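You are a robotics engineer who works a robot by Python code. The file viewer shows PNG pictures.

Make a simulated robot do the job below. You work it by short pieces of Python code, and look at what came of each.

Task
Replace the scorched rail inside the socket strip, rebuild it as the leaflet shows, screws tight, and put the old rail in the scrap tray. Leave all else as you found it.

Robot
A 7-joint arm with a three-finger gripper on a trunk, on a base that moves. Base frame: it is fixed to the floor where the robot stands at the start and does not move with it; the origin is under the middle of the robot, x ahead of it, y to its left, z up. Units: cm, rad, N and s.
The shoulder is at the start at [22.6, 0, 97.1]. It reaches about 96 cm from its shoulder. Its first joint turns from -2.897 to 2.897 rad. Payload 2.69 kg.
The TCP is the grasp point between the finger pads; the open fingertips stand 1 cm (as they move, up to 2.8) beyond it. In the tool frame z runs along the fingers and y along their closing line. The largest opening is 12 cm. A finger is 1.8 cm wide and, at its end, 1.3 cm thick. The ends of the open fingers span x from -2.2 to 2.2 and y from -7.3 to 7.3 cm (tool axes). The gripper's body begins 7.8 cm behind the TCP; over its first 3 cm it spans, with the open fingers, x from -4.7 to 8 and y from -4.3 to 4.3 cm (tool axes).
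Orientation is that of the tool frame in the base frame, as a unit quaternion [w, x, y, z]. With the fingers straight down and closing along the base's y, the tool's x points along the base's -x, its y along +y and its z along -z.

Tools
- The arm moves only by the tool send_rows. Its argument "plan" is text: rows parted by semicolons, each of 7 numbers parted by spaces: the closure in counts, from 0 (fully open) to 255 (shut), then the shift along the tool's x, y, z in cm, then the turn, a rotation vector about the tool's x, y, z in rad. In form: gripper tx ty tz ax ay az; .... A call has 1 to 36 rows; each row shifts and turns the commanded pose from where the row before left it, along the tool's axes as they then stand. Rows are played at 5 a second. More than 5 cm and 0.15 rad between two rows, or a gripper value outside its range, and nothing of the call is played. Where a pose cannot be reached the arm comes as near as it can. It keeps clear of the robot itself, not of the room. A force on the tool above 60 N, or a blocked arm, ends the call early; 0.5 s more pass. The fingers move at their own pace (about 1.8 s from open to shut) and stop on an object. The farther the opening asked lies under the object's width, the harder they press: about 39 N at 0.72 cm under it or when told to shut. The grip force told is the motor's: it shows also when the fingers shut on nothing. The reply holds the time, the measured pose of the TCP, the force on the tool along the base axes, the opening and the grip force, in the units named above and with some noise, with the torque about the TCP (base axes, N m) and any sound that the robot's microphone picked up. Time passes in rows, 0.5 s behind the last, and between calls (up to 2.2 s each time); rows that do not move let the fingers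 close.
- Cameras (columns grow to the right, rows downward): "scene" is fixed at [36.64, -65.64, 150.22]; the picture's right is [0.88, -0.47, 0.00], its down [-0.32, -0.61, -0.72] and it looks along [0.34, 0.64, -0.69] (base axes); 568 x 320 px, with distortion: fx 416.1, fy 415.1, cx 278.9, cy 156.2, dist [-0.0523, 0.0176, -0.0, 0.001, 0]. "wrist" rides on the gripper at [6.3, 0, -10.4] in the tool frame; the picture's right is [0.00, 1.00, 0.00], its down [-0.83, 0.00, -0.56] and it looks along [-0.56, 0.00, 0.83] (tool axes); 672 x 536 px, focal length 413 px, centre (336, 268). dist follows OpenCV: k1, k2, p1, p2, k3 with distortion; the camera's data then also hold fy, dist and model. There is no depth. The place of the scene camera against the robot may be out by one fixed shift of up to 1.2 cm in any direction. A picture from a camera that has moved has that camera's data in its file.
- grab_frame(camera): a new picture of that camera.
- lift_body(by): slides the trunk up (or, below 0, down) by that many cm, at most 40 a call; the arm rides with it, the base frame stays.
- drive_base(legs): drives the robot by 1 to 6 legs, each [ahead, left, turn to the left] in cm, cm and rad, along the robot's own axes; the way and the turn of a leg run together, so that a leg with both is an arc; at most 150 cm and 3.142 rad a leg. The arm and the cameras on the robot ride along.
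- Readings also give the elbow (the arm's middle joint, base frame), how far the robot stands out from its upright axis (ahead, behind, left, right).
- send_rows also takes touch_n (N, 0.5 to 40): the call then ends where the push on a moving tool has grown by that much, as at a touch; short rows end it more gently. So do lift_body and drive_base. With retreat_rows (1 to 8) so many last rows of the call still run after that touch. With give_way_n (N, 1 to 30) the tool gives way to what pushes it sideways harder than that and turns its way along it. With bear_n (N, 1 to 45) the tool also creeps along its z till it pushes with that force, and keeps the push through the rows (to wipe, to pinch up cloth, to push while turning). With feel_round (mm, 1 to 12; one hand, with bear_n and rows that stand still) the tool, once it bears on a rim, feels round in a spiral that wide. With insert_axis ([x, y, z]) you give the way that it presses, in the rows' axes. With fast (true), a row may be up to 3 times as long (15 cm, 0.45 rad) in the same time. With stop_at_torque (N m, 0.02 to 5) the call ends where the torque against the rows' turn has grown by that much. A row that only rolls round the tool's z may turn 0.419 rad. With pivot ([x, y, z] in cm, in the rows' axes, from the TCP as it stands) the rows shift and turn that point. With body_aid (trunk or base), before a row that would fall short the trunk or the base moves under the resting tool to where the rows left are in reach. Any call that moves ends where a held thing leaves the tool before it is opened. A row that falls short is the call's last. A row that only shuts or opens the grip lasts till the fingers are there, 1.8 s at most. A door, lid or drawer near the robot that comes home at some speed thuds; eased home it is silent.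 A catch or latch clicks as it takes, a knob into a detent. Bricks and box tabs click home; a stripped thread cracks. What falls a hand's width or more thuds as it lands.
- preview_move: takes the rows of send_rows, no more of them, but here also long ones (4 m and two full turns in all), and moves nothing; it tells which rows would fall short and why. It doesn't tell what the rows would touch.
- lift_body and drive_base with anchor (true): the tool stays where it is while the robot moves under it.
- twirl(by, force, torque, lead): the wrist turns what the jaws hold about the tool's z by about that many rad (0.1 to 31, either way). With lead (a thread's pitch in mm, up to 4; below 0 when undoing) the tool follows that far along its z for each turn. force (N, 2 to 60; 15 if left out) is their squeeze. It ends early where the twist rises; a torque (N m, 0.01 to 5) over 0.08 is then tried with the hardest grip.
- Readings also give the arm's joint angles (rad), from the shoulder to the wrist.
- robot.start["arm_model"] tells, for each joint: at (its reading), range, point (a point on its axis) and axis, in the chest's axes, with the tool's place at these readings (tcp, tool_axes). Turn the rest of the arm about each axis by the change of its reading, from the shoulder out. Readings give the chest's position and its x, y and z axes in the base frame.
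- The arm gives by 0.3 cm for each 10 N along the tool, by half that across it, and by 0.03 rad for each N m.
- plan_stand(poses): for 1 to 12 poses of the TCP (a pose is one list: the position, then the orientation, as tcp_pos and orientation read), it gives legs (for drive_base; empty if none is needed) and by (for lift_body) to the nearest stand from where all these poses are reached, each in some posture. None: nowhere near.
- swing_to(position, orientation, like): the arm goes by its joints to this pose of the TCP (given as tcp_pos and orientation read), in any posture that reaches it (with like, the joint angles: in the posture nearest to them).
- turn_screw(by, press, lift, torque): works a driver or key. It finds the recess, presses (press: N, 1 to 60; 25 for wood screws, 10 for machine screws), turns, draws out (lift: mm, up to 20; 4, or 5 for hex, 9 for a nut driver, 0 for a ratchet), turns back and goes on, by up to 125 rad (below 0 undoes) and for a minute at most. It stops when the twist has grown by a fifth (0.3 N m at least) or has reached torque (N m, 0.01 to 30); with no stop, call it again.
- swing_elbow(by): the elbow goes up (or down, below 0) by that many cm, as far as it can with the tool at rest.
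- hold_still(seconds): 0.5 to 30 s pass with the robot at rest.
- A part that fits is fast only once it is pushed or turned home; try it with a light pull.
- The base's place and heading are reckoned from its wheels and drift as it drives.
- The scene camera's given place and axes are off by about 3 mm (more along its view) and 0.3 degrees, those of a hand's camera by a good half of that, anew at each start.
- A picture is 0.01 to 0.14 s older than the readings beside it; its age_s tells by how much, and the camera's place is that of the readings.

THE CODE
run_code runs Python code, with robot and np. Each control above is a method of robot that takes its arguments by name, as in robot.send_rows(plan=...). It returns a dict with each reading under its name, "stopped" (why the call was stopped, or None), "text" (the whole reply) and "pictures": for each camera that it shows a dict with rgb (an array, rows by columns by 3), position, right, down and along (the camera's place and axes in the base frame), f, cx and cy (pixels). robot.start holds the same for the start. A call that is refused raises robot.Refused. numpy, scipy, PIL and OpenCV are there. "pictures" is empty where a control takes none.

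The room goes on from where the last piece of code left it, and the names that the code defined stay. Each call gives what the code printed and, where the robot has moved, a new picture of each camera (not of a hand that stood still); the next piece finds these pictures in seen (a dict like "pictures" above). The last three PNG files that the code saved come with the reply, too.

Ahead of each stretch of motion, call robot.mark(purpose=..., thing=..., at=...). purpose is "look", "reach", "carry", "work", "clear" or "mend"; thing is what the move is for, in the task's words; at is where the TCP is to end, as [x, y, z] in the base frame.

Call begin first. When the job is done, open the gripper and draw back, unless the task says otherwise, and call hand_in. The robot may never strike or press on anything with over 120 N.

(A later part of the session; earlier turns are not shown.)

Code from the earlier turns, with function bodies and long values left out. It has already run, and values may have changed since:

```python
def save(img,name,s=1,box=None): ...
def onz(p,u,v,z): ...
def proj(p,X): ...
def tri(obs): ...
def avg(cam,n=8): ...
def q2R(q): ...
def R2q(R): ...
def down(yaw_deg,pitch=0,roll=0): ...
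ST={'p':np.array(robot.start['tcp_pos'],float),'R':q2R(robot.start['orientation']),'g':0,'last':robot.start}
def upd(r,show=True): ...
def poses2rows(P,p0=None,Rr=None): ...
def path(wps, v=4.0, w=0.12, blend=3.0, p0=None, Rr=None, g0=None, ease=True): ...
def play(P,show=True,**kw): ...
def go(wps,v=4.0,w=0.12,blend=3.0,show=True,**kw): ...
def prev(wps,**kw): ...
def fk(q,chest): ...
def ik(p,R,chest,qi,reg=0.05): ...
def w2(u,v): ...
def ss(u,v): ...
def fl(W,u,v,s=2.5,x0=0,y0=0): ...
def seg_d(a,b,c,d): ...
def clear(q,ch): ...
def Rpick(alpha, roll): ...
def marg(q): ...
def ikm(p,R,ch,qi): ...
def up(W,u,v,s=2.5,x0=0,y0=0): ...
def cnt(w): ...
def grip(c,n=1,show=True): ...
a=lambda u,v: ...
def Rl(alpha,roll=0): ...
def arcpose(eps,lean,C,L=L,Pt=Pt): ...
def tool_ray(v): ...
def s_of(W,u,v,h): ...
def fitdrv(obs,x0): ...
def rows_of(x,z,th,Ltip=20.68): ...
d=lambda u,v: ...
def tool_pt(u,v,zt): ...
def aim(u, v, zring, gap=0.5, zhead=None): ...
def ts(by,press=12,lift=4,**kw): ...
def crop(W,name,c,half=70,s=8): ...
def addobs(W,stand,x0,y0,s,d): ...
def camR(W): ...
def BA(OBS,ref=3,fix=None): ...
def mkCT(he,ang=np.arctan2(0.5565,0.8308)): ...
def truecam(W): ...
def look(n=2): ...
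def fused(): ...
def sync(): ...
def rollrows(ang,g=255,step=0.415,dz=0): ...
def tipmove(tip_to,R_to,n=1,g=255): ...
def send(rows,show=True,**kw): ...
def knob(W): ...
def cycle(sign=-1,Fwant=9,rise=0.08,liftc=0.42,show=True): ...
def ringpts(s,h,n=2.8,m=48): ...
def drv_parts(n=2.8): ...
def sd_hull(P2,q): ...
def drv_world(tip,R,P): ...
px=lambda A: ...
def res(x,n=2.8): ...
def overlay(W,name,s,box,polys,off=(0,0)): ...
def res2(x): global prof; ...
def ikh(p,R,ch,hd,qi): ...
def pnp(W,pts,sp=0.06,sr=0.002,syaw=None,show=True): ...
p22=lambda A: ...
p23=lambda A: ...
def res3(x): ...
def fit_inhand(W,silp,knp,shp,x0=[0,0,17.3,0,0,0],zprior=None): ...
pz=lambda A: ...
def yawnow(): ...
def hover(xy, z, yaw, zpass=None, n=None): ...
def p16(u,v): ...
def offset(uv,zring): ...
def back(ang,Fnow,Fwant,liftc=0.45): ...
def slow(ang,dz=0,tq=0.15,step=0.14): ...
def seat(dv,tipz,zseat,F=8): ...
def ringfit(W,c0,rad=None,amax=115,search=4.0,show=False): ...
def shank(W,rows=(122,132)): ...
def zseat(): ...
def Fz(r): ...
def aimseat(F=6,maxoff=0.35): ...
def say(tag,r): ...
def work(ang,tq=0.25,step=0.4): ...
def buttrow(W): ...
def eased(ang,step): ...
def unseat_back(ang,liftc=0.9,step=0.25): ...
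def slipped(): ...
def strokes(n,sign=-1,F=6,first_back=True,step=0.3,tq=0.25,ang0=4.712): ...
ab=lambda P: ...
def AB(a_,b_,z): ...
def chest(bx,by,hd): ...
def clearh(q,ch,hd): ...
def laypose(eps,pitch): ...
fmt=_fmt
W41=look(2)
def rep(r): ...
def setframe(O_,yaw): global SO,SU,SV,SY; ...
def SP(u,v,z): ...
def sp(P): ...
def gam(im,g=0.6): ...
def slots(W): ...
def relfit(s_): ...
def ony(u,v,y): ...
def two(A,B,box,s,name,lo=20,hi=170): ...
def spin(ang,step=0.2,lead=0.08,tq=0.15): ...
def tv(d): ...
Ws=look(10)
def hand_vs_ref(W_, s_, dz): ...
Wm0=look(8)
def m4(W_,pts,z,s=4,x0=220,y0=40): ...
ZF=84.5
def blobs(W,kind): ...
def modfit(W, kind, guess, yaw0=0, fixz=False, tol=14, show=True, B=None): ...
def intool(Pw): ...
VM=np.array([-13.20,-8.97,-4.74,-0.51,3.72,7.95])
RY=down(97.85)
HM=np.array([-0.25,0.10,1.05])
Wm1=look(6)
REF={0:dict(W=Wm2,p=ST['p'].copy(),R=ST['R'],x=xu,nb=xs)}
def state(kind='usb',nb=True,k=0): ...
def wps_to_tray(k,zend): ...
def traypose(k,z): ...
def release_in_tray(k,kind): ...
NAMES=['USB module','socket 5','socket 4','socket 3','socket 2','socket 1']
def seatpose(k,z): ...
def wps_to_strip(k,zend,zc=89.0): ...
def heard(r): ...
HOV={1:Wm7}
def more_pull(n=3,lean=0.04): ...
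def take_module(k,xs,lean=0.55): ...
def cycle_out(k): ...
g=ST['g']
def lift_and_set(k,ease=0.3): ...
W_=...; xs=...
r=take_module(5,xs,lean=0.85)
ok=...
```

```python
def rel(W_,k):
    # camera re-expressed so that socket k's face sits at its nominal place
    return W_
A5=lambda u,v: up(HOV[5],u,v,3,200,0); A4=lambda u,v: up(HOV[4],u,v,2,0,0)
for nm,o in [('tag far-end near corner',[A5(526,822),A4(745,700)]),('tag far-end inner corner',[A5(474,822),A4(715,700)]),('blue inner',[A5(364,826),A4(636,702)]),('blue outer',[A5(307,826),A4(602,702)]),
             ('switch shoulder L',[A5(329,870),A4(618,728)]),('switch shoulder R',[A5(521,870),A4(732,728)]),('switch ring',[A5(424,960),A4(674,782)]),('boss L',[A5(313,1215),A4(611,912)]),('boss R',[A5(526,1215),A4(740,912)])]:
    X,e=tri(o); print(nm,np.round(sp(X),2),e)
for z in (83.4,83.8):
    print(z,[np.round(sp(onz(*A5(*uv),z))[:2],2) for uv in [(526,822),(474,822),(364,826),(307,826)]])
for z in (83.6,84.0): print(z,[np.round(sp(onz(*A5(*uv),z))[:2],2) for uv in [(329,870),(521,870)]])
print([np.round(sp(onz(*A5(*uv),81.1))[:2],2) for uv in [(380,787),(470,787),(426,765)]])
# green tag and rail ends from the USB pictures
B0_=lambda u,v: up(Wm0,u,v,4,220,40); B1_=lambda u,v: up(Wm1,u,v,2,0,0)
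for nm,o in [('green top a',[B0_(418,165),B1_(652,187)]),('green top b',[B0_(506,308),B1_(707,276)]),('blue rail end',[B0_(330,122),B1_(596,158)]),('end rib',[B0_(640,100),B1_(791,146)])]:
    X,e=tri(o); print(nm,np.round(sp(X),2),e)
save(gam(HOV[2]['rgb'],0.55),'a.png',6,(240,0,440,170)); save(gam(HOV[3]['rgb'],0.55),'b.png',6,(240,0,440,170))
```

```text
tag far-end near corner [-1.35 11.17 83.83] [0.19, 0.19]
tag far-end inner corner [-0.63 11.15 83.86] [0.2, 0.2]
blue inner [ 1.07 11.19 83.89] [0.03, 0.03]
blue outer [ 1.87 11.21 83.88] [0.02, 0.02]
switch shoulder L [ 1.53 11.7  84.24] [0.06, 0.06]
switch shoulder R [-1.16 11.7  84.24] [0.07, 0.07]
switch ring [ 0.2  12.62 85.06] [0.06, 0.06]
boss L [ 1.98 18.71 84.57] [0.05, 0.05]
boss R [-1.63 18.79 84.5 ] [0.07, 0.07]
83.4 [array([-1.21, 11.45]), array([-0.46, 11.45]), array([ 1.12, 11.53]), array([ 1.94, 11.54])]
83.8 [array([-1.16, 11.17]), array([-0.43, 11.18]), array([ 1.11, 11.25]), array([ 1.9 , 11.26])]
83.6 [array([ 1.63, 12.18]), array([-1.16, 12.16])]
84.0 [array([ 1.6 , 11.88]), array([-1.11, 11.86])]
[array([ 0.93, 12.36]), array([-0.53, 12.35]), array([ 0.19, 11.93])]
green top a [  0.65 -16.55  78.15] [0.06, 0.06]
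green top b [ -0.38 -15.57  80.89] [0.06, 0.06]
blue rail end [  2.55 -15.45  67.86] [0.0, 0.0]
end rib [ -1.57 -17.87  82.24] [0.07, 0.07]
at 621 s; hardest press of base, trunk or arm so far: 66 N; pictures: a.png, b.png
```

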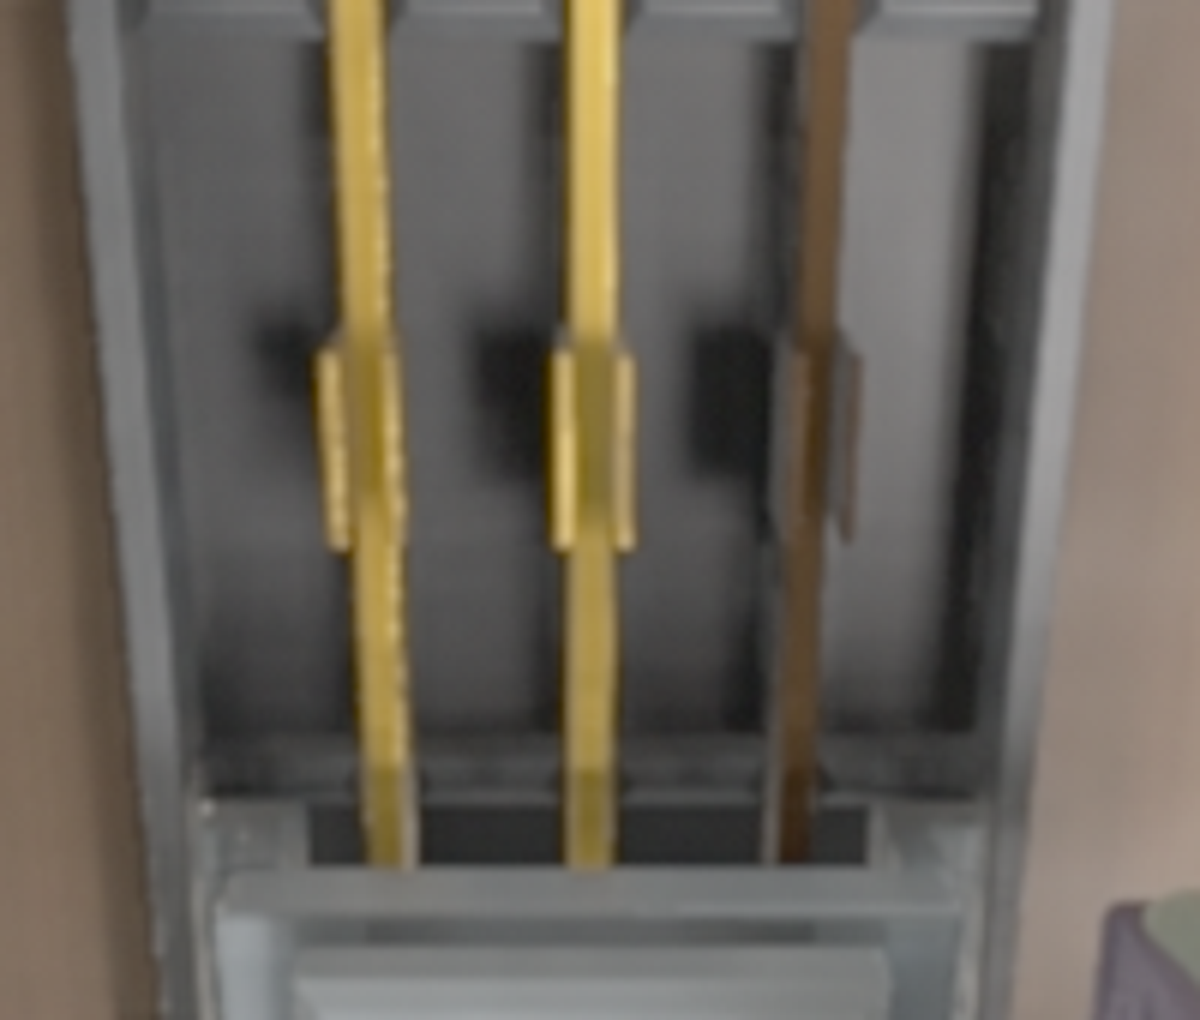

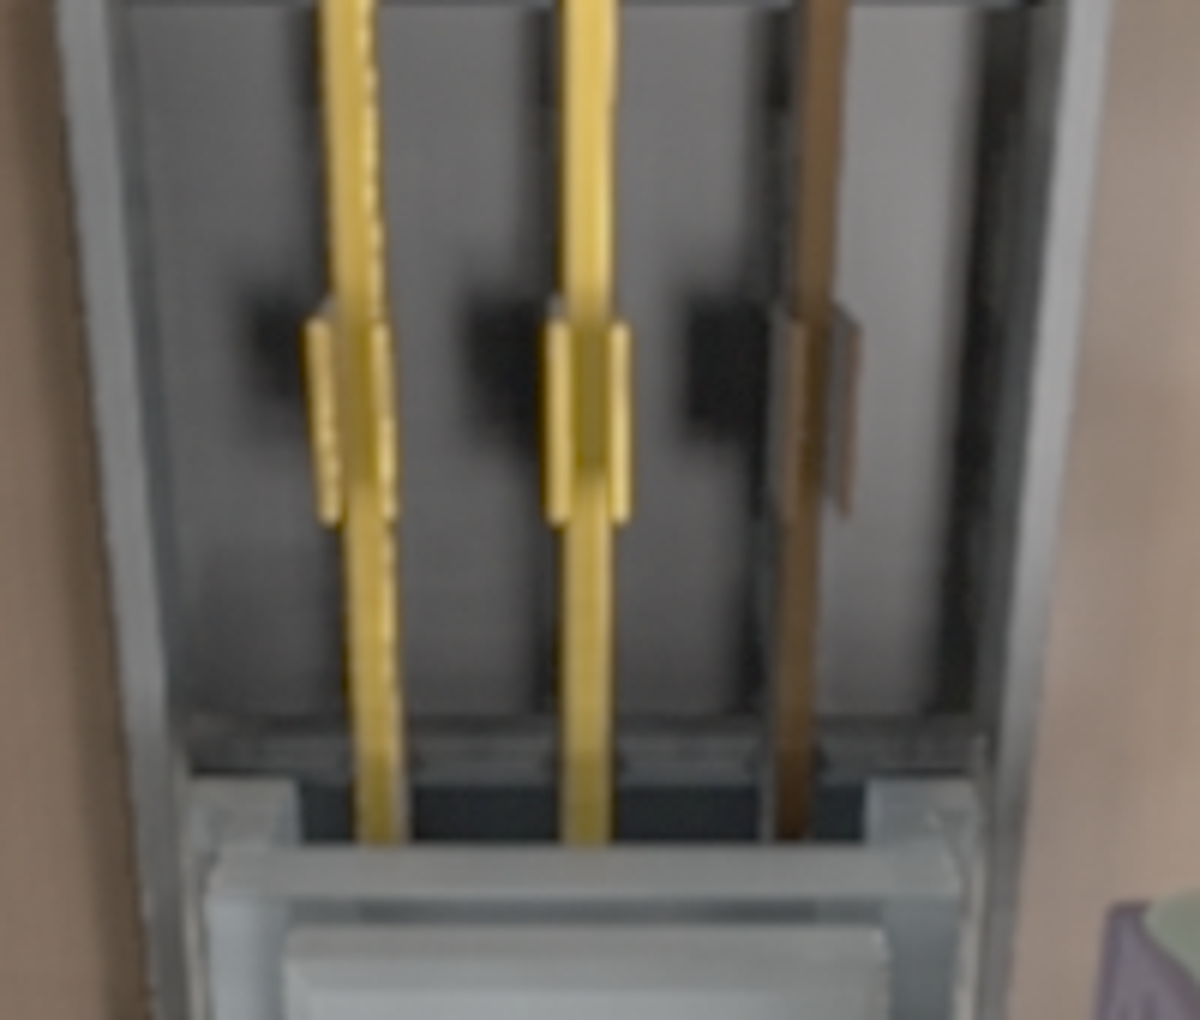

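```python
send([fmt(ST['g'],(0,0,0.05))],show=False)
release_in_tray(5,'soc')
HT=np.array([-0.15,0.09,1.8])      # tag top centre in the tool frame when gripped
TAG=SP(-1.12,10.55,83.85); pg=TAG-RY.apply(HT)
robot.mark(purpose='reach',thing='scorched rail',at=list(map(float,pg)))
p0=ST['p'].copy()
r=go([(np.r_[p0[:2],88.2],None,None),(AB(61.5,13,89.4),down(55),cnt(2.5)),(np.r_[pg[:2],89.2],RY,cnt(1.15)),(np.r_[pg[:2],88.3],RY,cnt(1.15))],v=4.0,w=0.14,blend=2.0,show=False); sync(); rep(r)
Wr0=look(10)
save(gam(Wr0['rgb'],0.55),'a.png',4,(230,0,450,330))
print(proj(Wr0,TAG))
```

```text
soc [-0.3   0.1   1.18] turn 0.46 rms 0.07
t 625.3 ab [60.78  3.92 88.21] ypr [97.98 -0.46  0.13] F [-0.4  0.1 -0.2] T [0.03, 0.0, -0.06] w 1.21 gf 0.0 q [-0.85  1.85  2.35  1.48  0.54] 
[341.8  198.67]
at 625 s; hardest press of base, trunk or arm so far: 66 N; pictures: scene, wrist, a.png
```

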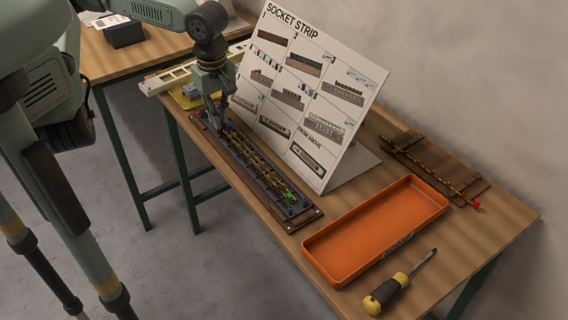

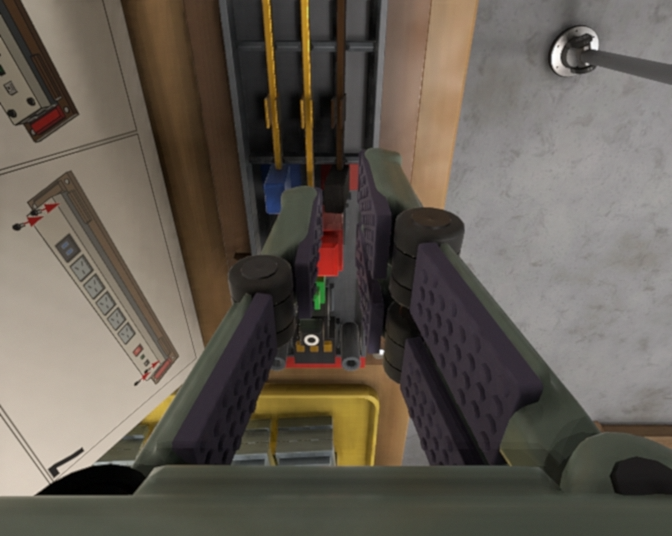

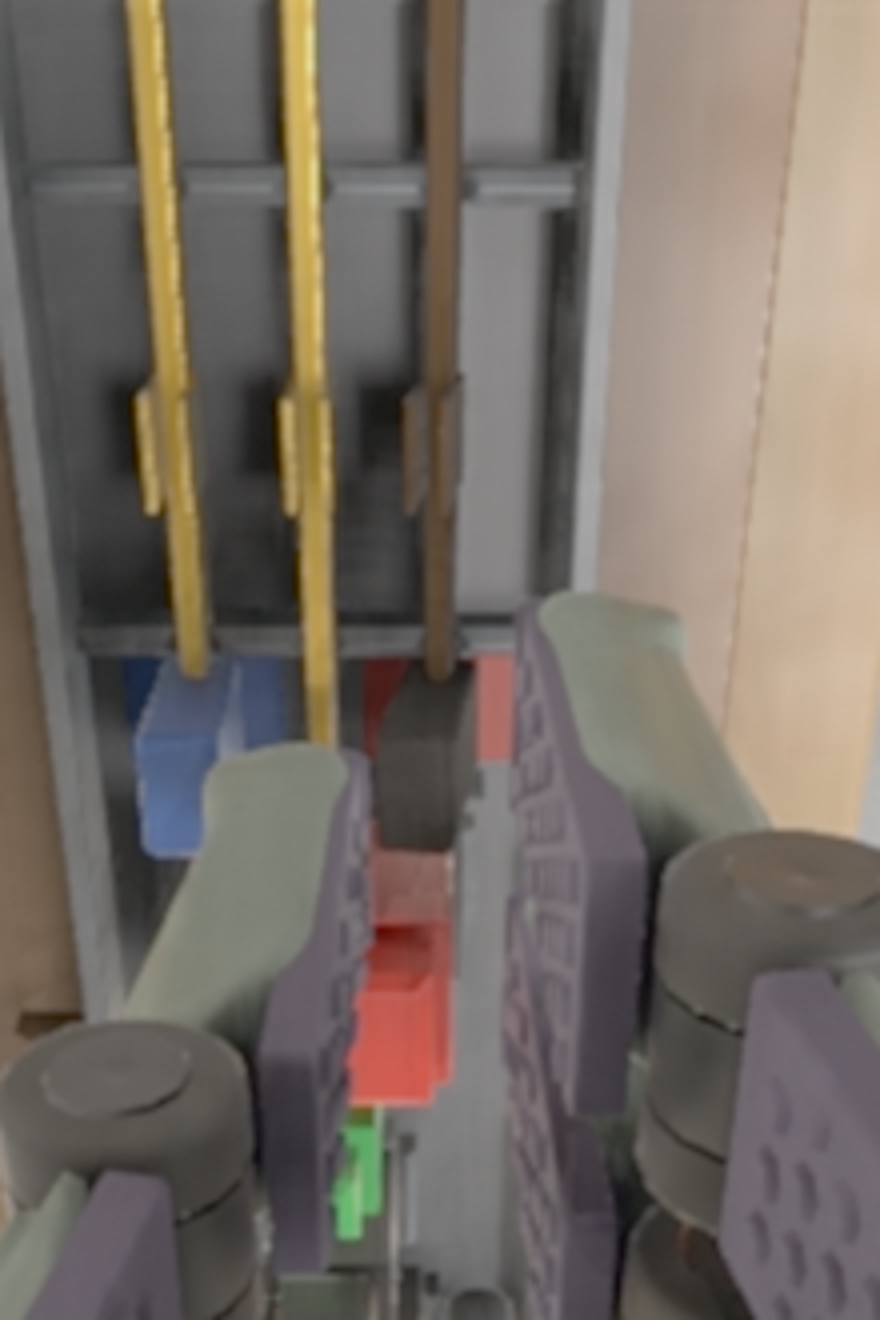

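```python
def t4(uv,zt,s=4,x0=230,y0=0): return tool_pt(x0+(uv[0]+.5)/s-.5,y0+(uv[1]+.5)/s-.5,zt)
zt_=ST['p'][2]-83.85
for uv in [(378,730),(462,730),(384,848),(455,848),(140,737),(215,737),(150,857)]: print(uv,np.round(t4(uv,zt_),2))
for uv in [(440,927)]: print('switch shoulder',np.round(t4(uv,ST['p'][2]-84.22),2))
Xt=(t4((378,730),zt_)+t4((462,730),zt_)+t4((384,848),zt_)+t4((455,848),zt_))/4; print(Xt)
TAGm=ST['p']+ST['R'].apply(Xt); print(sp(TAGm))
HT=np.array([-0.15,-0.02,1.8]); pg=TAGm-RY.apply(HT); g=ST['g']
r=send(poses2rows([(np.r_[pg[:2],87.5],RY,g),(np.r_[pg[:2],86.9],RY,g)]),touch_n=3)
Wr1=look(10)
save(gam(Wr1['rgb'],0.5),'a.png',8,(260,130,400,270))
```

```text
(378, 730) [ 0.42 -0.47  4.36]
(462, 730) [0.43 0.32 4.36]
(384, 848) [-0.8  -0.43  4.36]
(455, 848) [-0.8   0.27  4.36]
(140, 737) [ 0.35 -2.72  4.36]
(215, 737) [ 0.35 -2.01  4.36]
(150, 857) [-0.9  -2.74  4.36]
switch shoulder [-1.48  0.12  3.99]
[-0.19 -0.08  4.36]
[-0.94 10.55 83.85]
t 626.3 ab [60.77  3.96 86.87] ypr [97.99  0.48  0.05] F [-0.1  0.   0.1] T [-0.01, 0.01, -0.01] w 1.21 gf 0.2 q [-0.86  1.83  2.36  1.46  0.54]
at 626 s; hardest press of base, trunk or arm so far: 66 N; pictures: scene, wrist, a.png
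```

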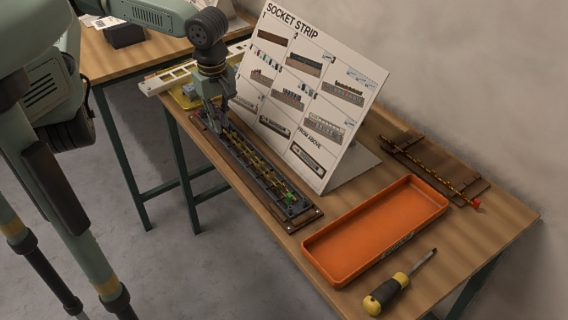

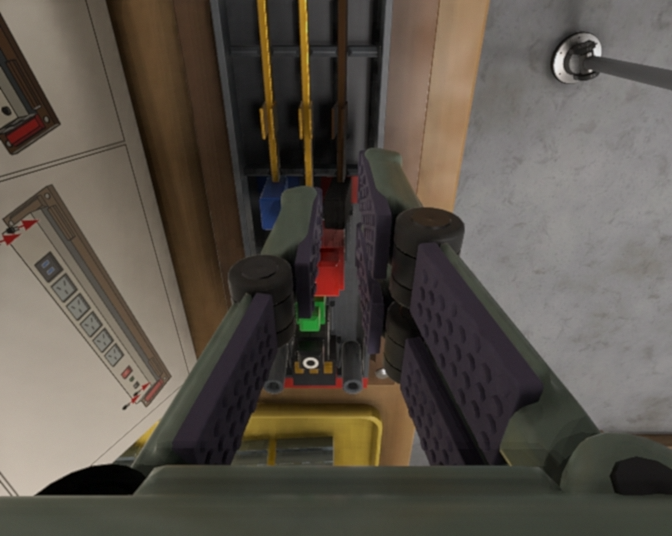

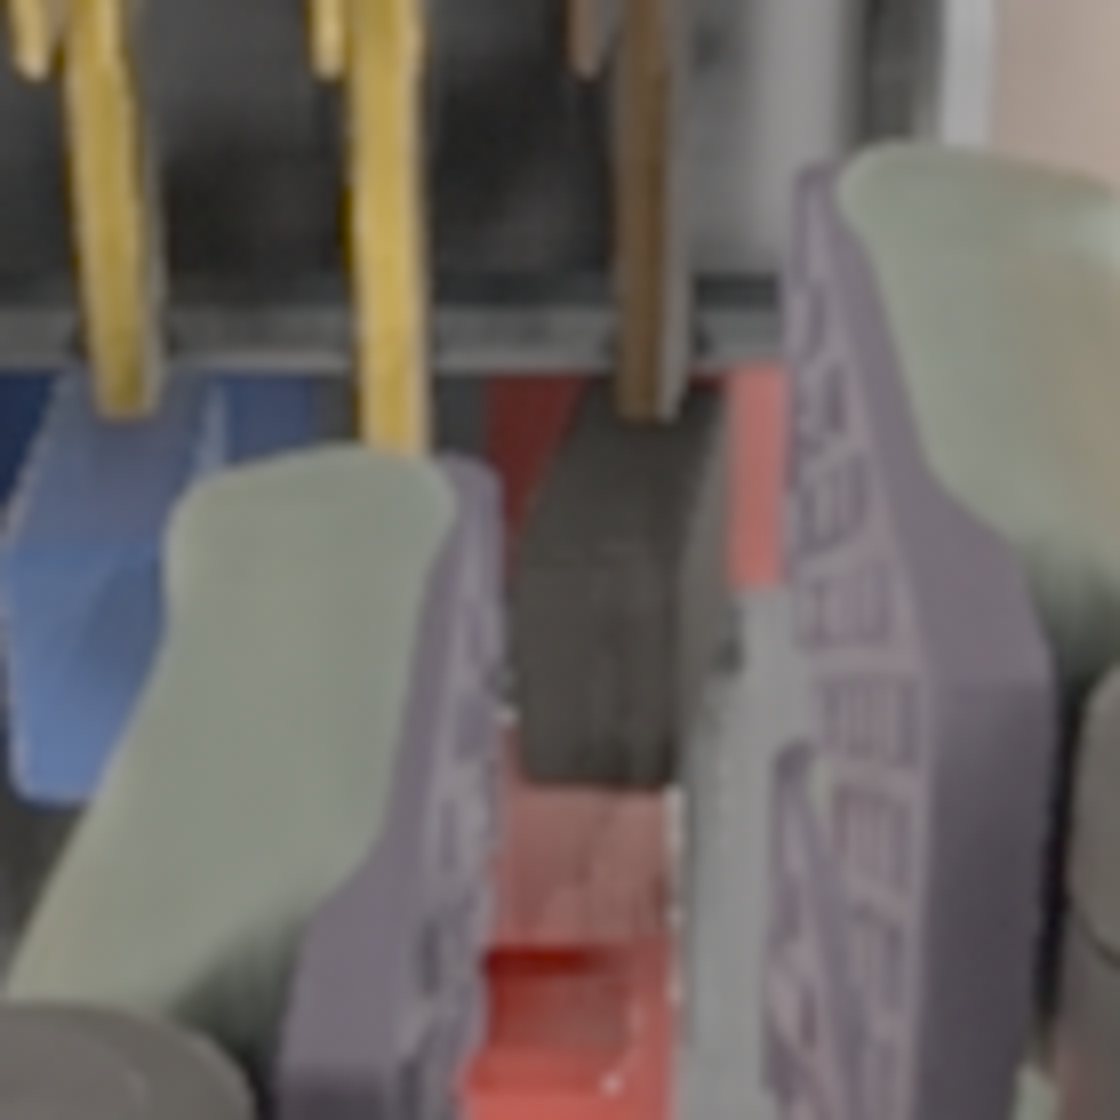

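```python
r=send([fmt(g,(0,0.03,0.2)),fmt(g,(0,0,0.25)),fmt(g,(0,0,0.25)),fmt(g,(0,0,0.25)),fmt(g,(0,0,0.25)),fmt(g),fmt(g)],touch_n=4)
Wr2=look(8)
if not r['stopped']:
    g=cnt(0.3)
    r=send([fmt(g,(0,0.05,0)),fmt(g),fmt(g),fmt(g)]); ST['g']=g
Wr3=look(8)
two(Wr2,Wr3,(250,0,410,270),4.4,'a.png',0,150)
```

```text
t 627.8 ab [60.74  4.05 85.59] ypr [97.96  0.45  0.  ] F [ 0.51 -0.26 -0.24] T [-0.02, -0.02, -0.03] w 1.21 gf 0.1 q [-0.85  1.81  2.36  1.44  0.54] 
t 629.2 ab [60.76  4.02 85.59] ypr [98.15  0.4   0.18] F [-0.56  0.29  0.06] T [-0.02, 0.01, 0.08] w 0.85 gf 30.9 q [-0.85  1.81  2.36  1.44  0.53]
at 629 s; hardest press of base, trunk or arm so far: 66 N; pictures: scene, wrist, a.png
```

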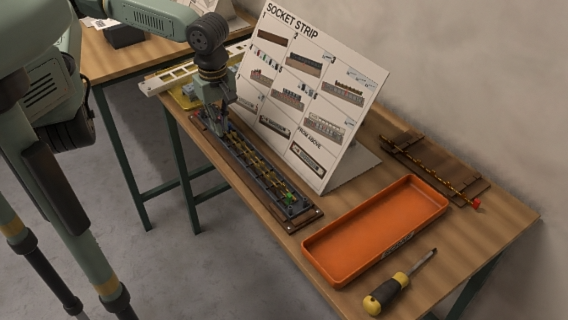

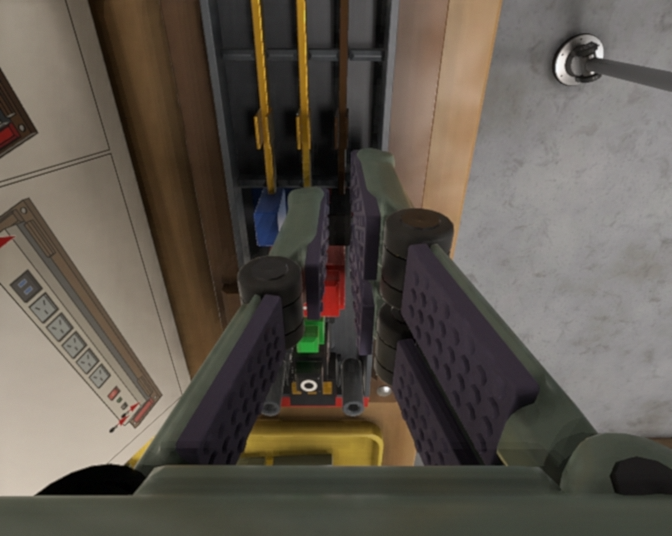

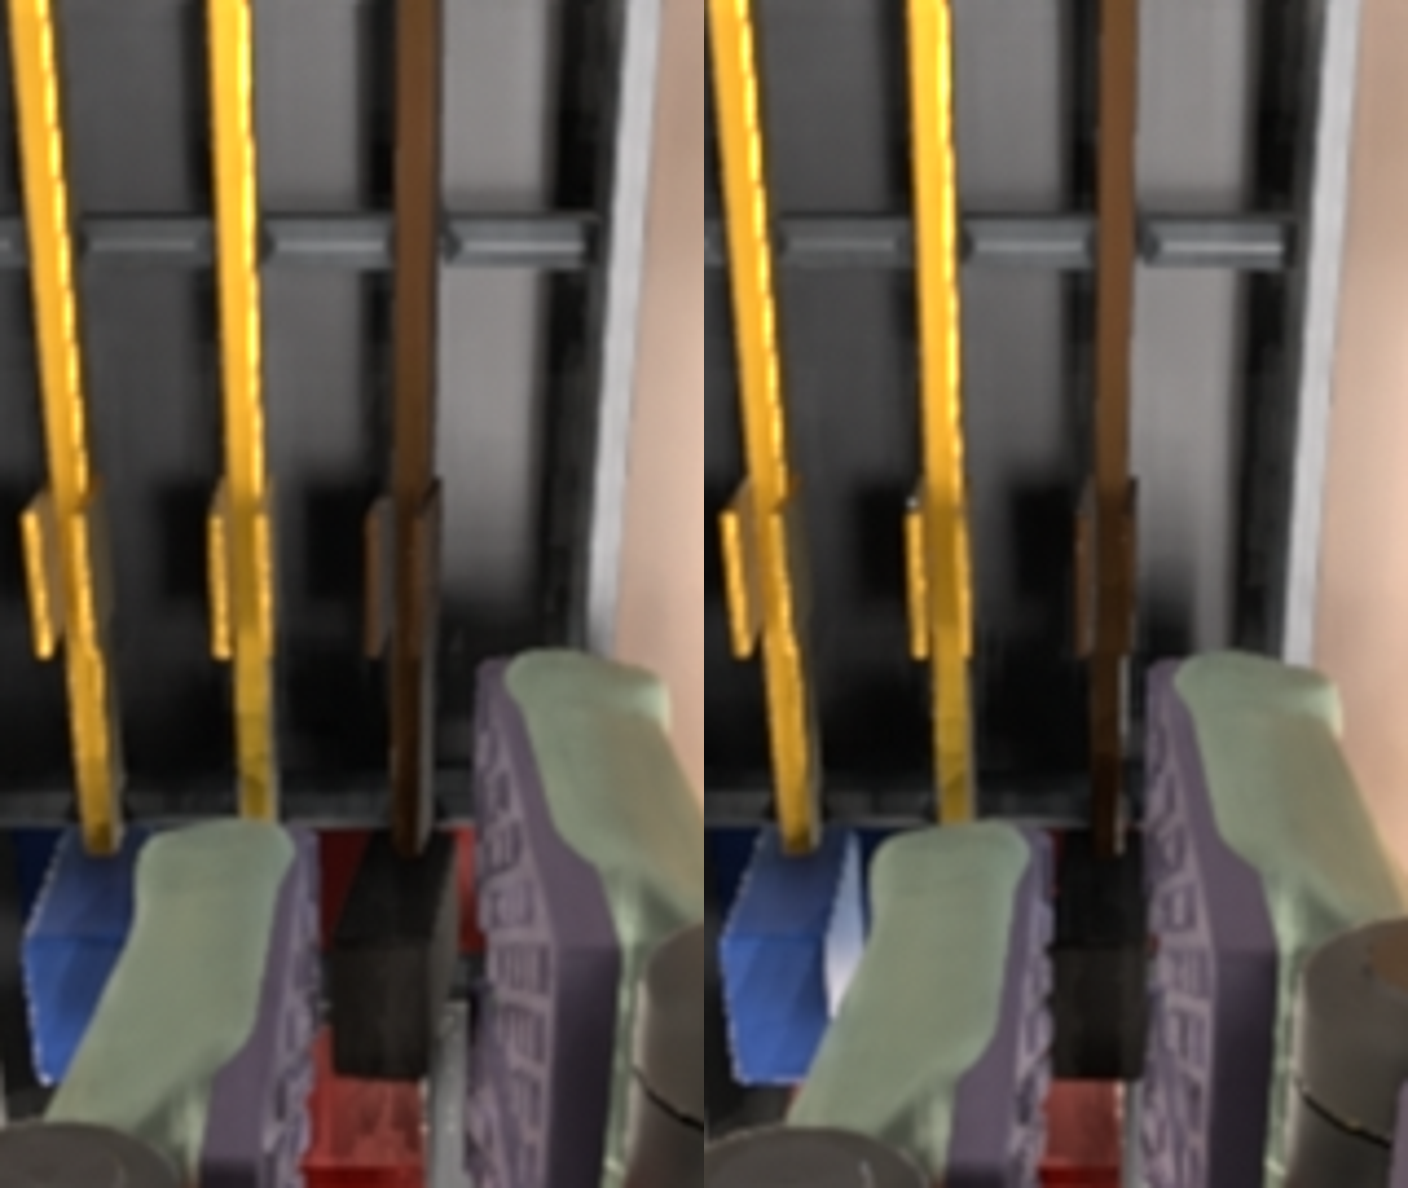

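```python
RAIL_REF=dict(W=Wr3,p=ST['p'].copy(),R=ST['R']); Sr0=avg('scene',16)
robot.mark(purpose='carry',thing='scorched rail',at=list(map(float,AB(60,-38.6,85.8))))
r=send([fmt(g,(0,0,-0.2)),fmt(g,(0,0,-0.3)),fmt(g,(0,0,-0.4)),fmt(g,(0,0,-0.5)),fmt(g,(0,0,-0.6)),fmt(g),fmt(g)],touch_n=4)
Wr4=look(8); Sr1=avg('scene',16)
two(Wr3,Wr4,(250,0,410,270),4.4,'a.png',0,150)
two(Sr0,Sr1,(205,110,325,230),6,'s.png',0,190)
```

```text
t 630.8 ab [60.68  3.99 87.56] ypr [97.97  0.37  0.06] F [ 0.24  0.23 -0.46] T [0.07, 0.02, -0.02] w 0.83 gf 30.2 q [-0.86  1.84  2.35  1.47  0.55]
at 631 s; hardest press of base, trunk or arm so far: 66 N; pictures: scene, wrist, a.png, s.png
```

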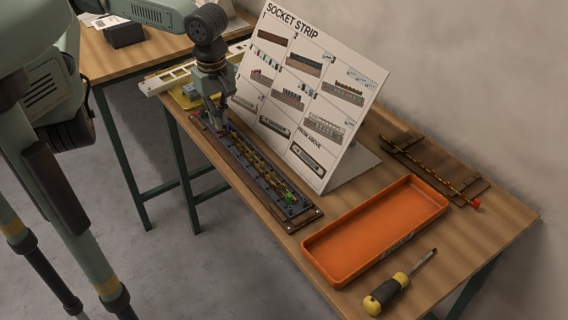

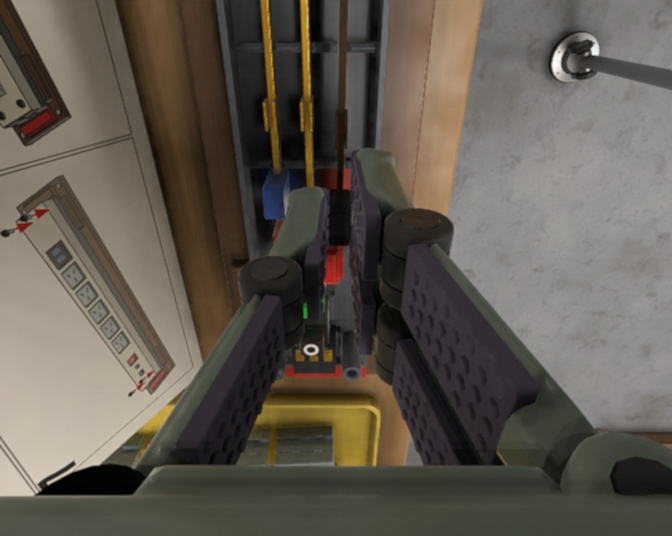

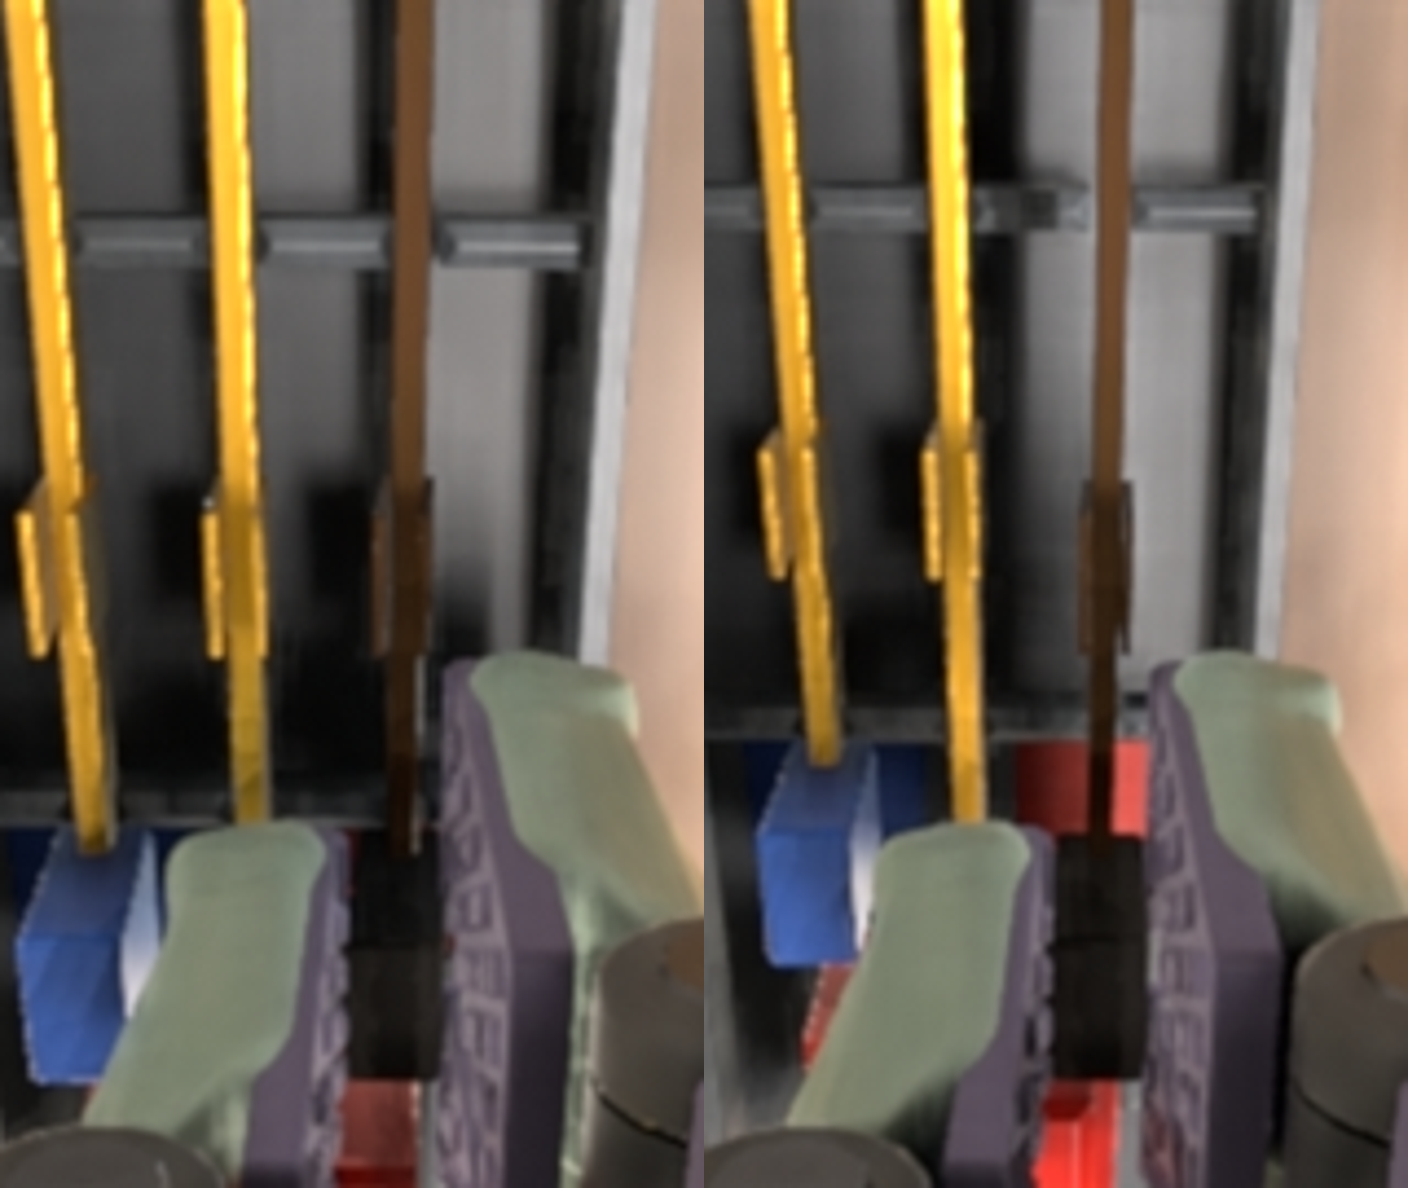

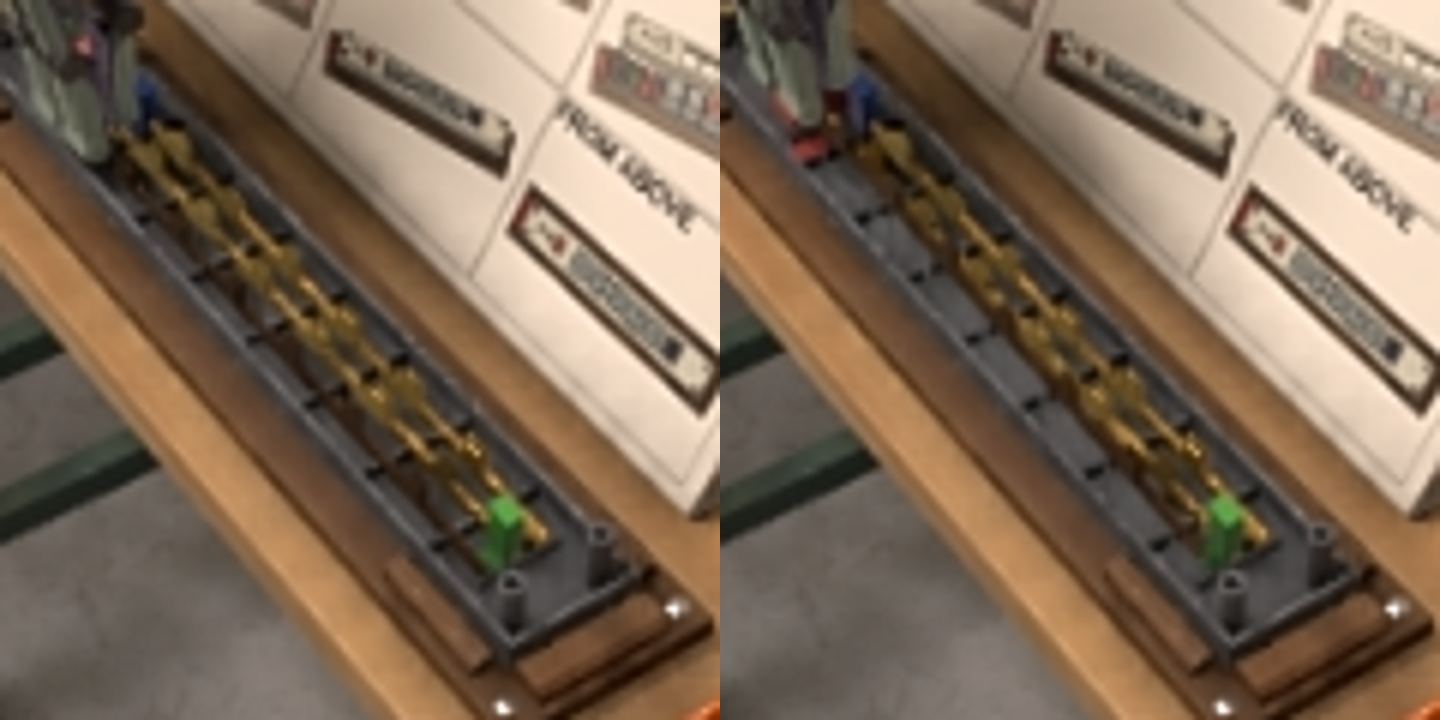

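```python
S=avg('scene',16)
save(gam(S['rgb'],0.8),'s.png',7,(290,120,500,310))
save(gam(Ws['rgb'] if False else W41['rgb'],0.8),'a.png',1.5)
def sc(u,v,z,s=7,x0=290,y0=120,du=0,dv=0): return ab(onz(S,x0+(u+.5)/s-.5+du,y0+(v+.5)/s-.5+dv,z))
for nm,P in [('bossRN',SP(-1.8,-19.8,83.9)),('bossRF',SP(2.1,-19.8,83.9)),('green',SP(0.2,-16.9,83.85))]: print(nm,(proj(S,P)-[290,120]+.5)*7)
```

```text
bossRN [-32.08 612.32]
bossRF [ 73.32 552.69]
green [-35.87 522.39]
at 631 s; hardest press of base, trunk or arm so far: 66 N; pictures: s.png, a.png
```

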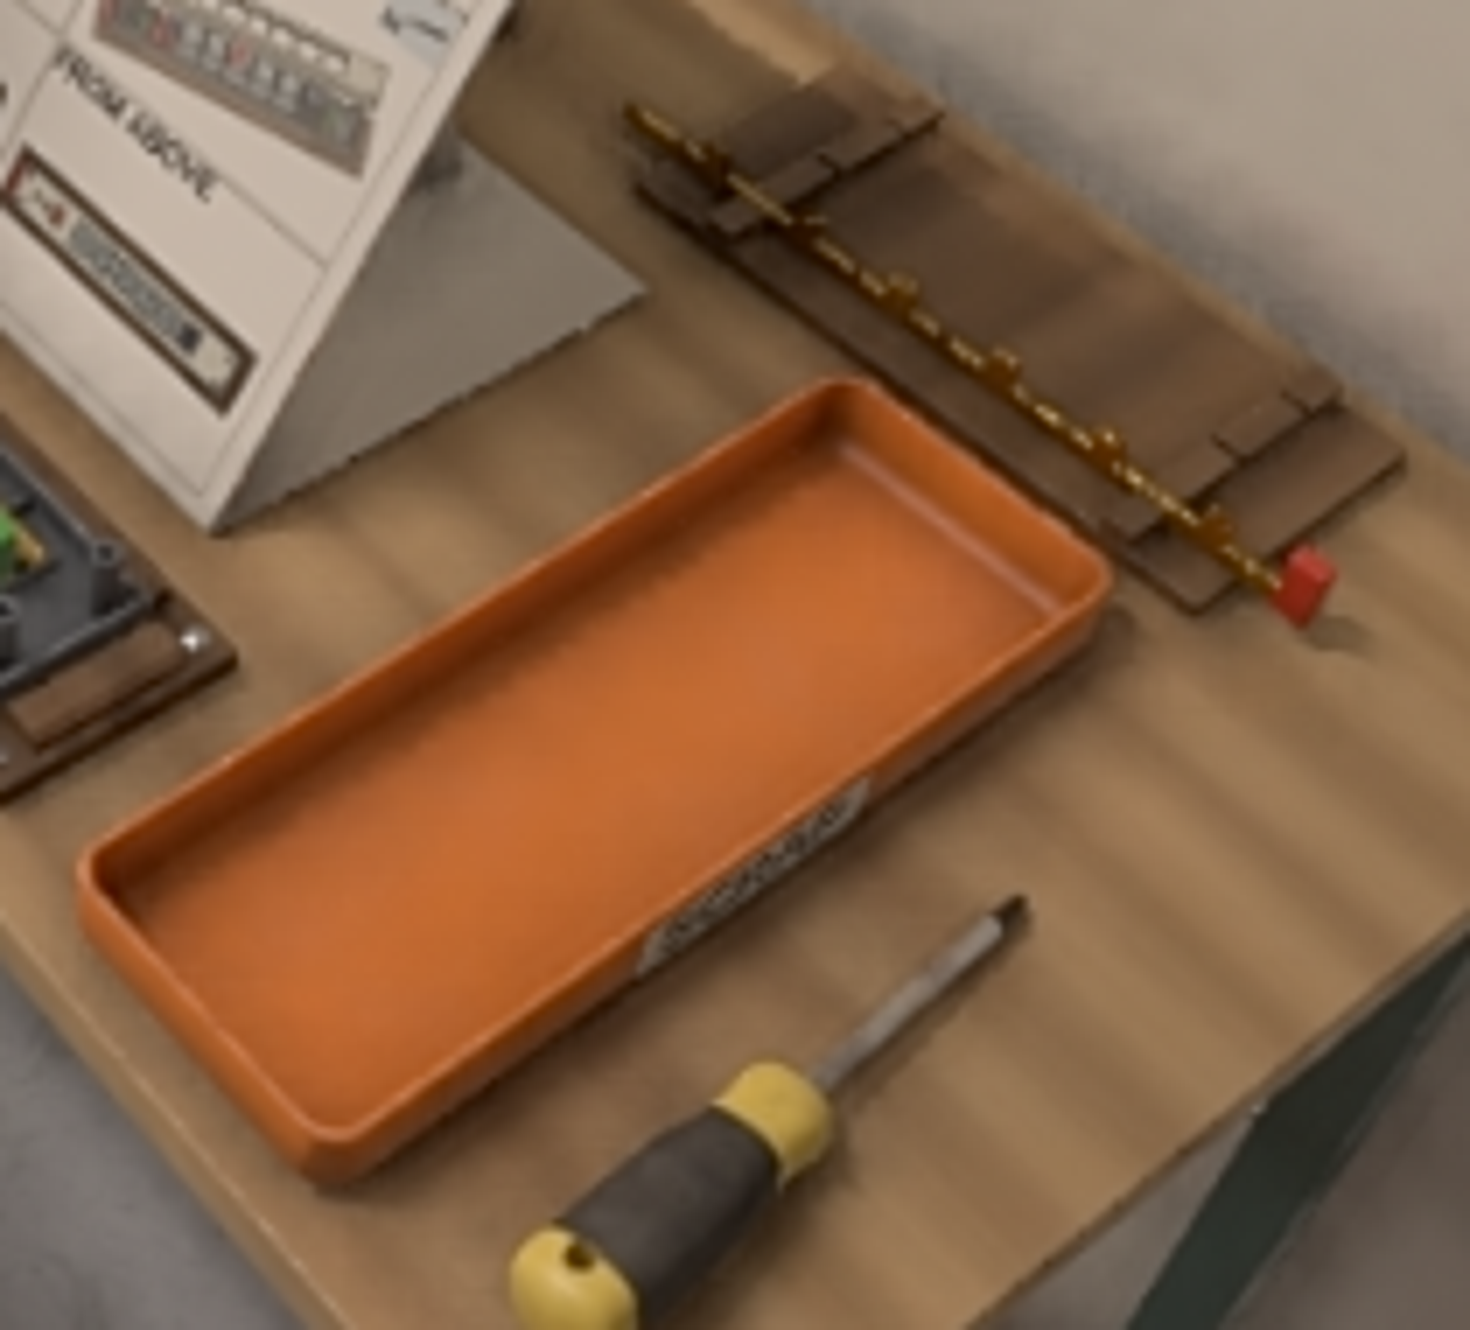

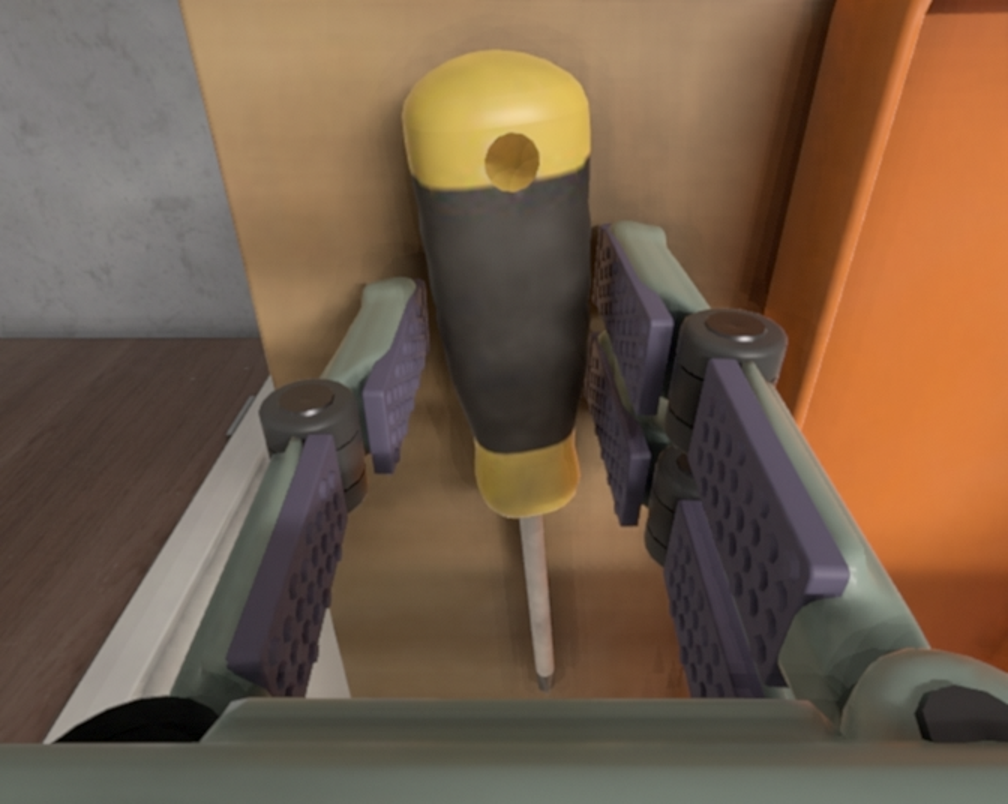

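```python
kw=dict(du=-4.6,dv=0)
print('boss',sc(105,552,83.9,**kw),ab(SP(2.1,-19.8,83.9)),'driver tip',sc(1025,903,80.4,**kw))
for nm,uv in [('near rim L',(110,905)),('near rim R',(290,1110)),('far rim L',(880,392)),('far rim R',(1085,548)),('left rim n',(130,825)),('left rim f',(800,390)),('right rim n',(380,1122)),('right rim f',(1080,612))]:
    print(nm,sc(*uv,83.0,**kw))
for nm,uv in [('floor far L',(845,450)),('floor far R',(1050,612)),('foot near R',(335,1190)),('foot far R',(1095,640))]: print(nm,sc(*uv,80.3 if 'floor' in nm else 80.0,**kw))
for z in (83.5,84.0,84.5): print('tag top',z,sc(1312,560,z,**kw),'rail end top',sc(628,105,z-1.5,**kw))
print('tag shadow',sc(1340,635,80,**kw),'rack corners',sc(1195,608,80.6,**kw),sc(1404,455,80.6,**kw),sc(638,185,80.6,**kw))
print('foot plate',sc(648,293,80.2,**kw),'leaflet corner',sc(215,530,80.2,**kw))
```

```text
boss [ 64.2  -26.17  83.9 ] [ 64.19 -26.18  83.9 ] driver tip [ 79.44 -49.34  80.4 ]
near rim L [ 57.18 -35.65  83.  ]
near rim R [ 57.17 -43.26  83.  ]
far rim L [ 88.96 -34.59  83.  ]
far rim R [ 89.08 -42.72  83.  ]
left rim n [ 59.22 -33.89  83.  ]
left rim f [ 86.92 -33.04  83.  ]
right rim n [ 58.82 -44.86  83.  ]
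right rim f [ 86.94 -44.28  83.  ]
floor far L [ 88.47 -34.3   80.3 ]
floor far R [ 88.55 -42.7   80.3 ]
foot near R [ 57.93 -44.56  80.  ]
foot far R [ 89.06 -44.14  80.  ]
tag top 83.5 [ 93.88 -47.26  83.5 ] rail end top [ 93.32 -19.06  82.  ]
tag top 84.0 [ 93.38 -47.43  84.  ] rail end top [ 92.84 -19.43  82.5 ]
tag top 84.5 [ 92.89 -47.6   84.5 ] rail end top [ 92.36 -19.81  83.  ]
tag shadow [ 95.47 -48.48  80.  ] rack corners [ 92.1  -45.35  80.6 ] [103.03 -45.27  80.6 ] [ 91.84 -21.37  80.6 ]
foot plate [ 88.54 -25.26  80.2 ] leaflet corner [ 69.61 -25.03  80.2 ]
at 631 s; hardest press of base, trunk or arm so far: 66 N; pictures: none, as the robot has not moved
```

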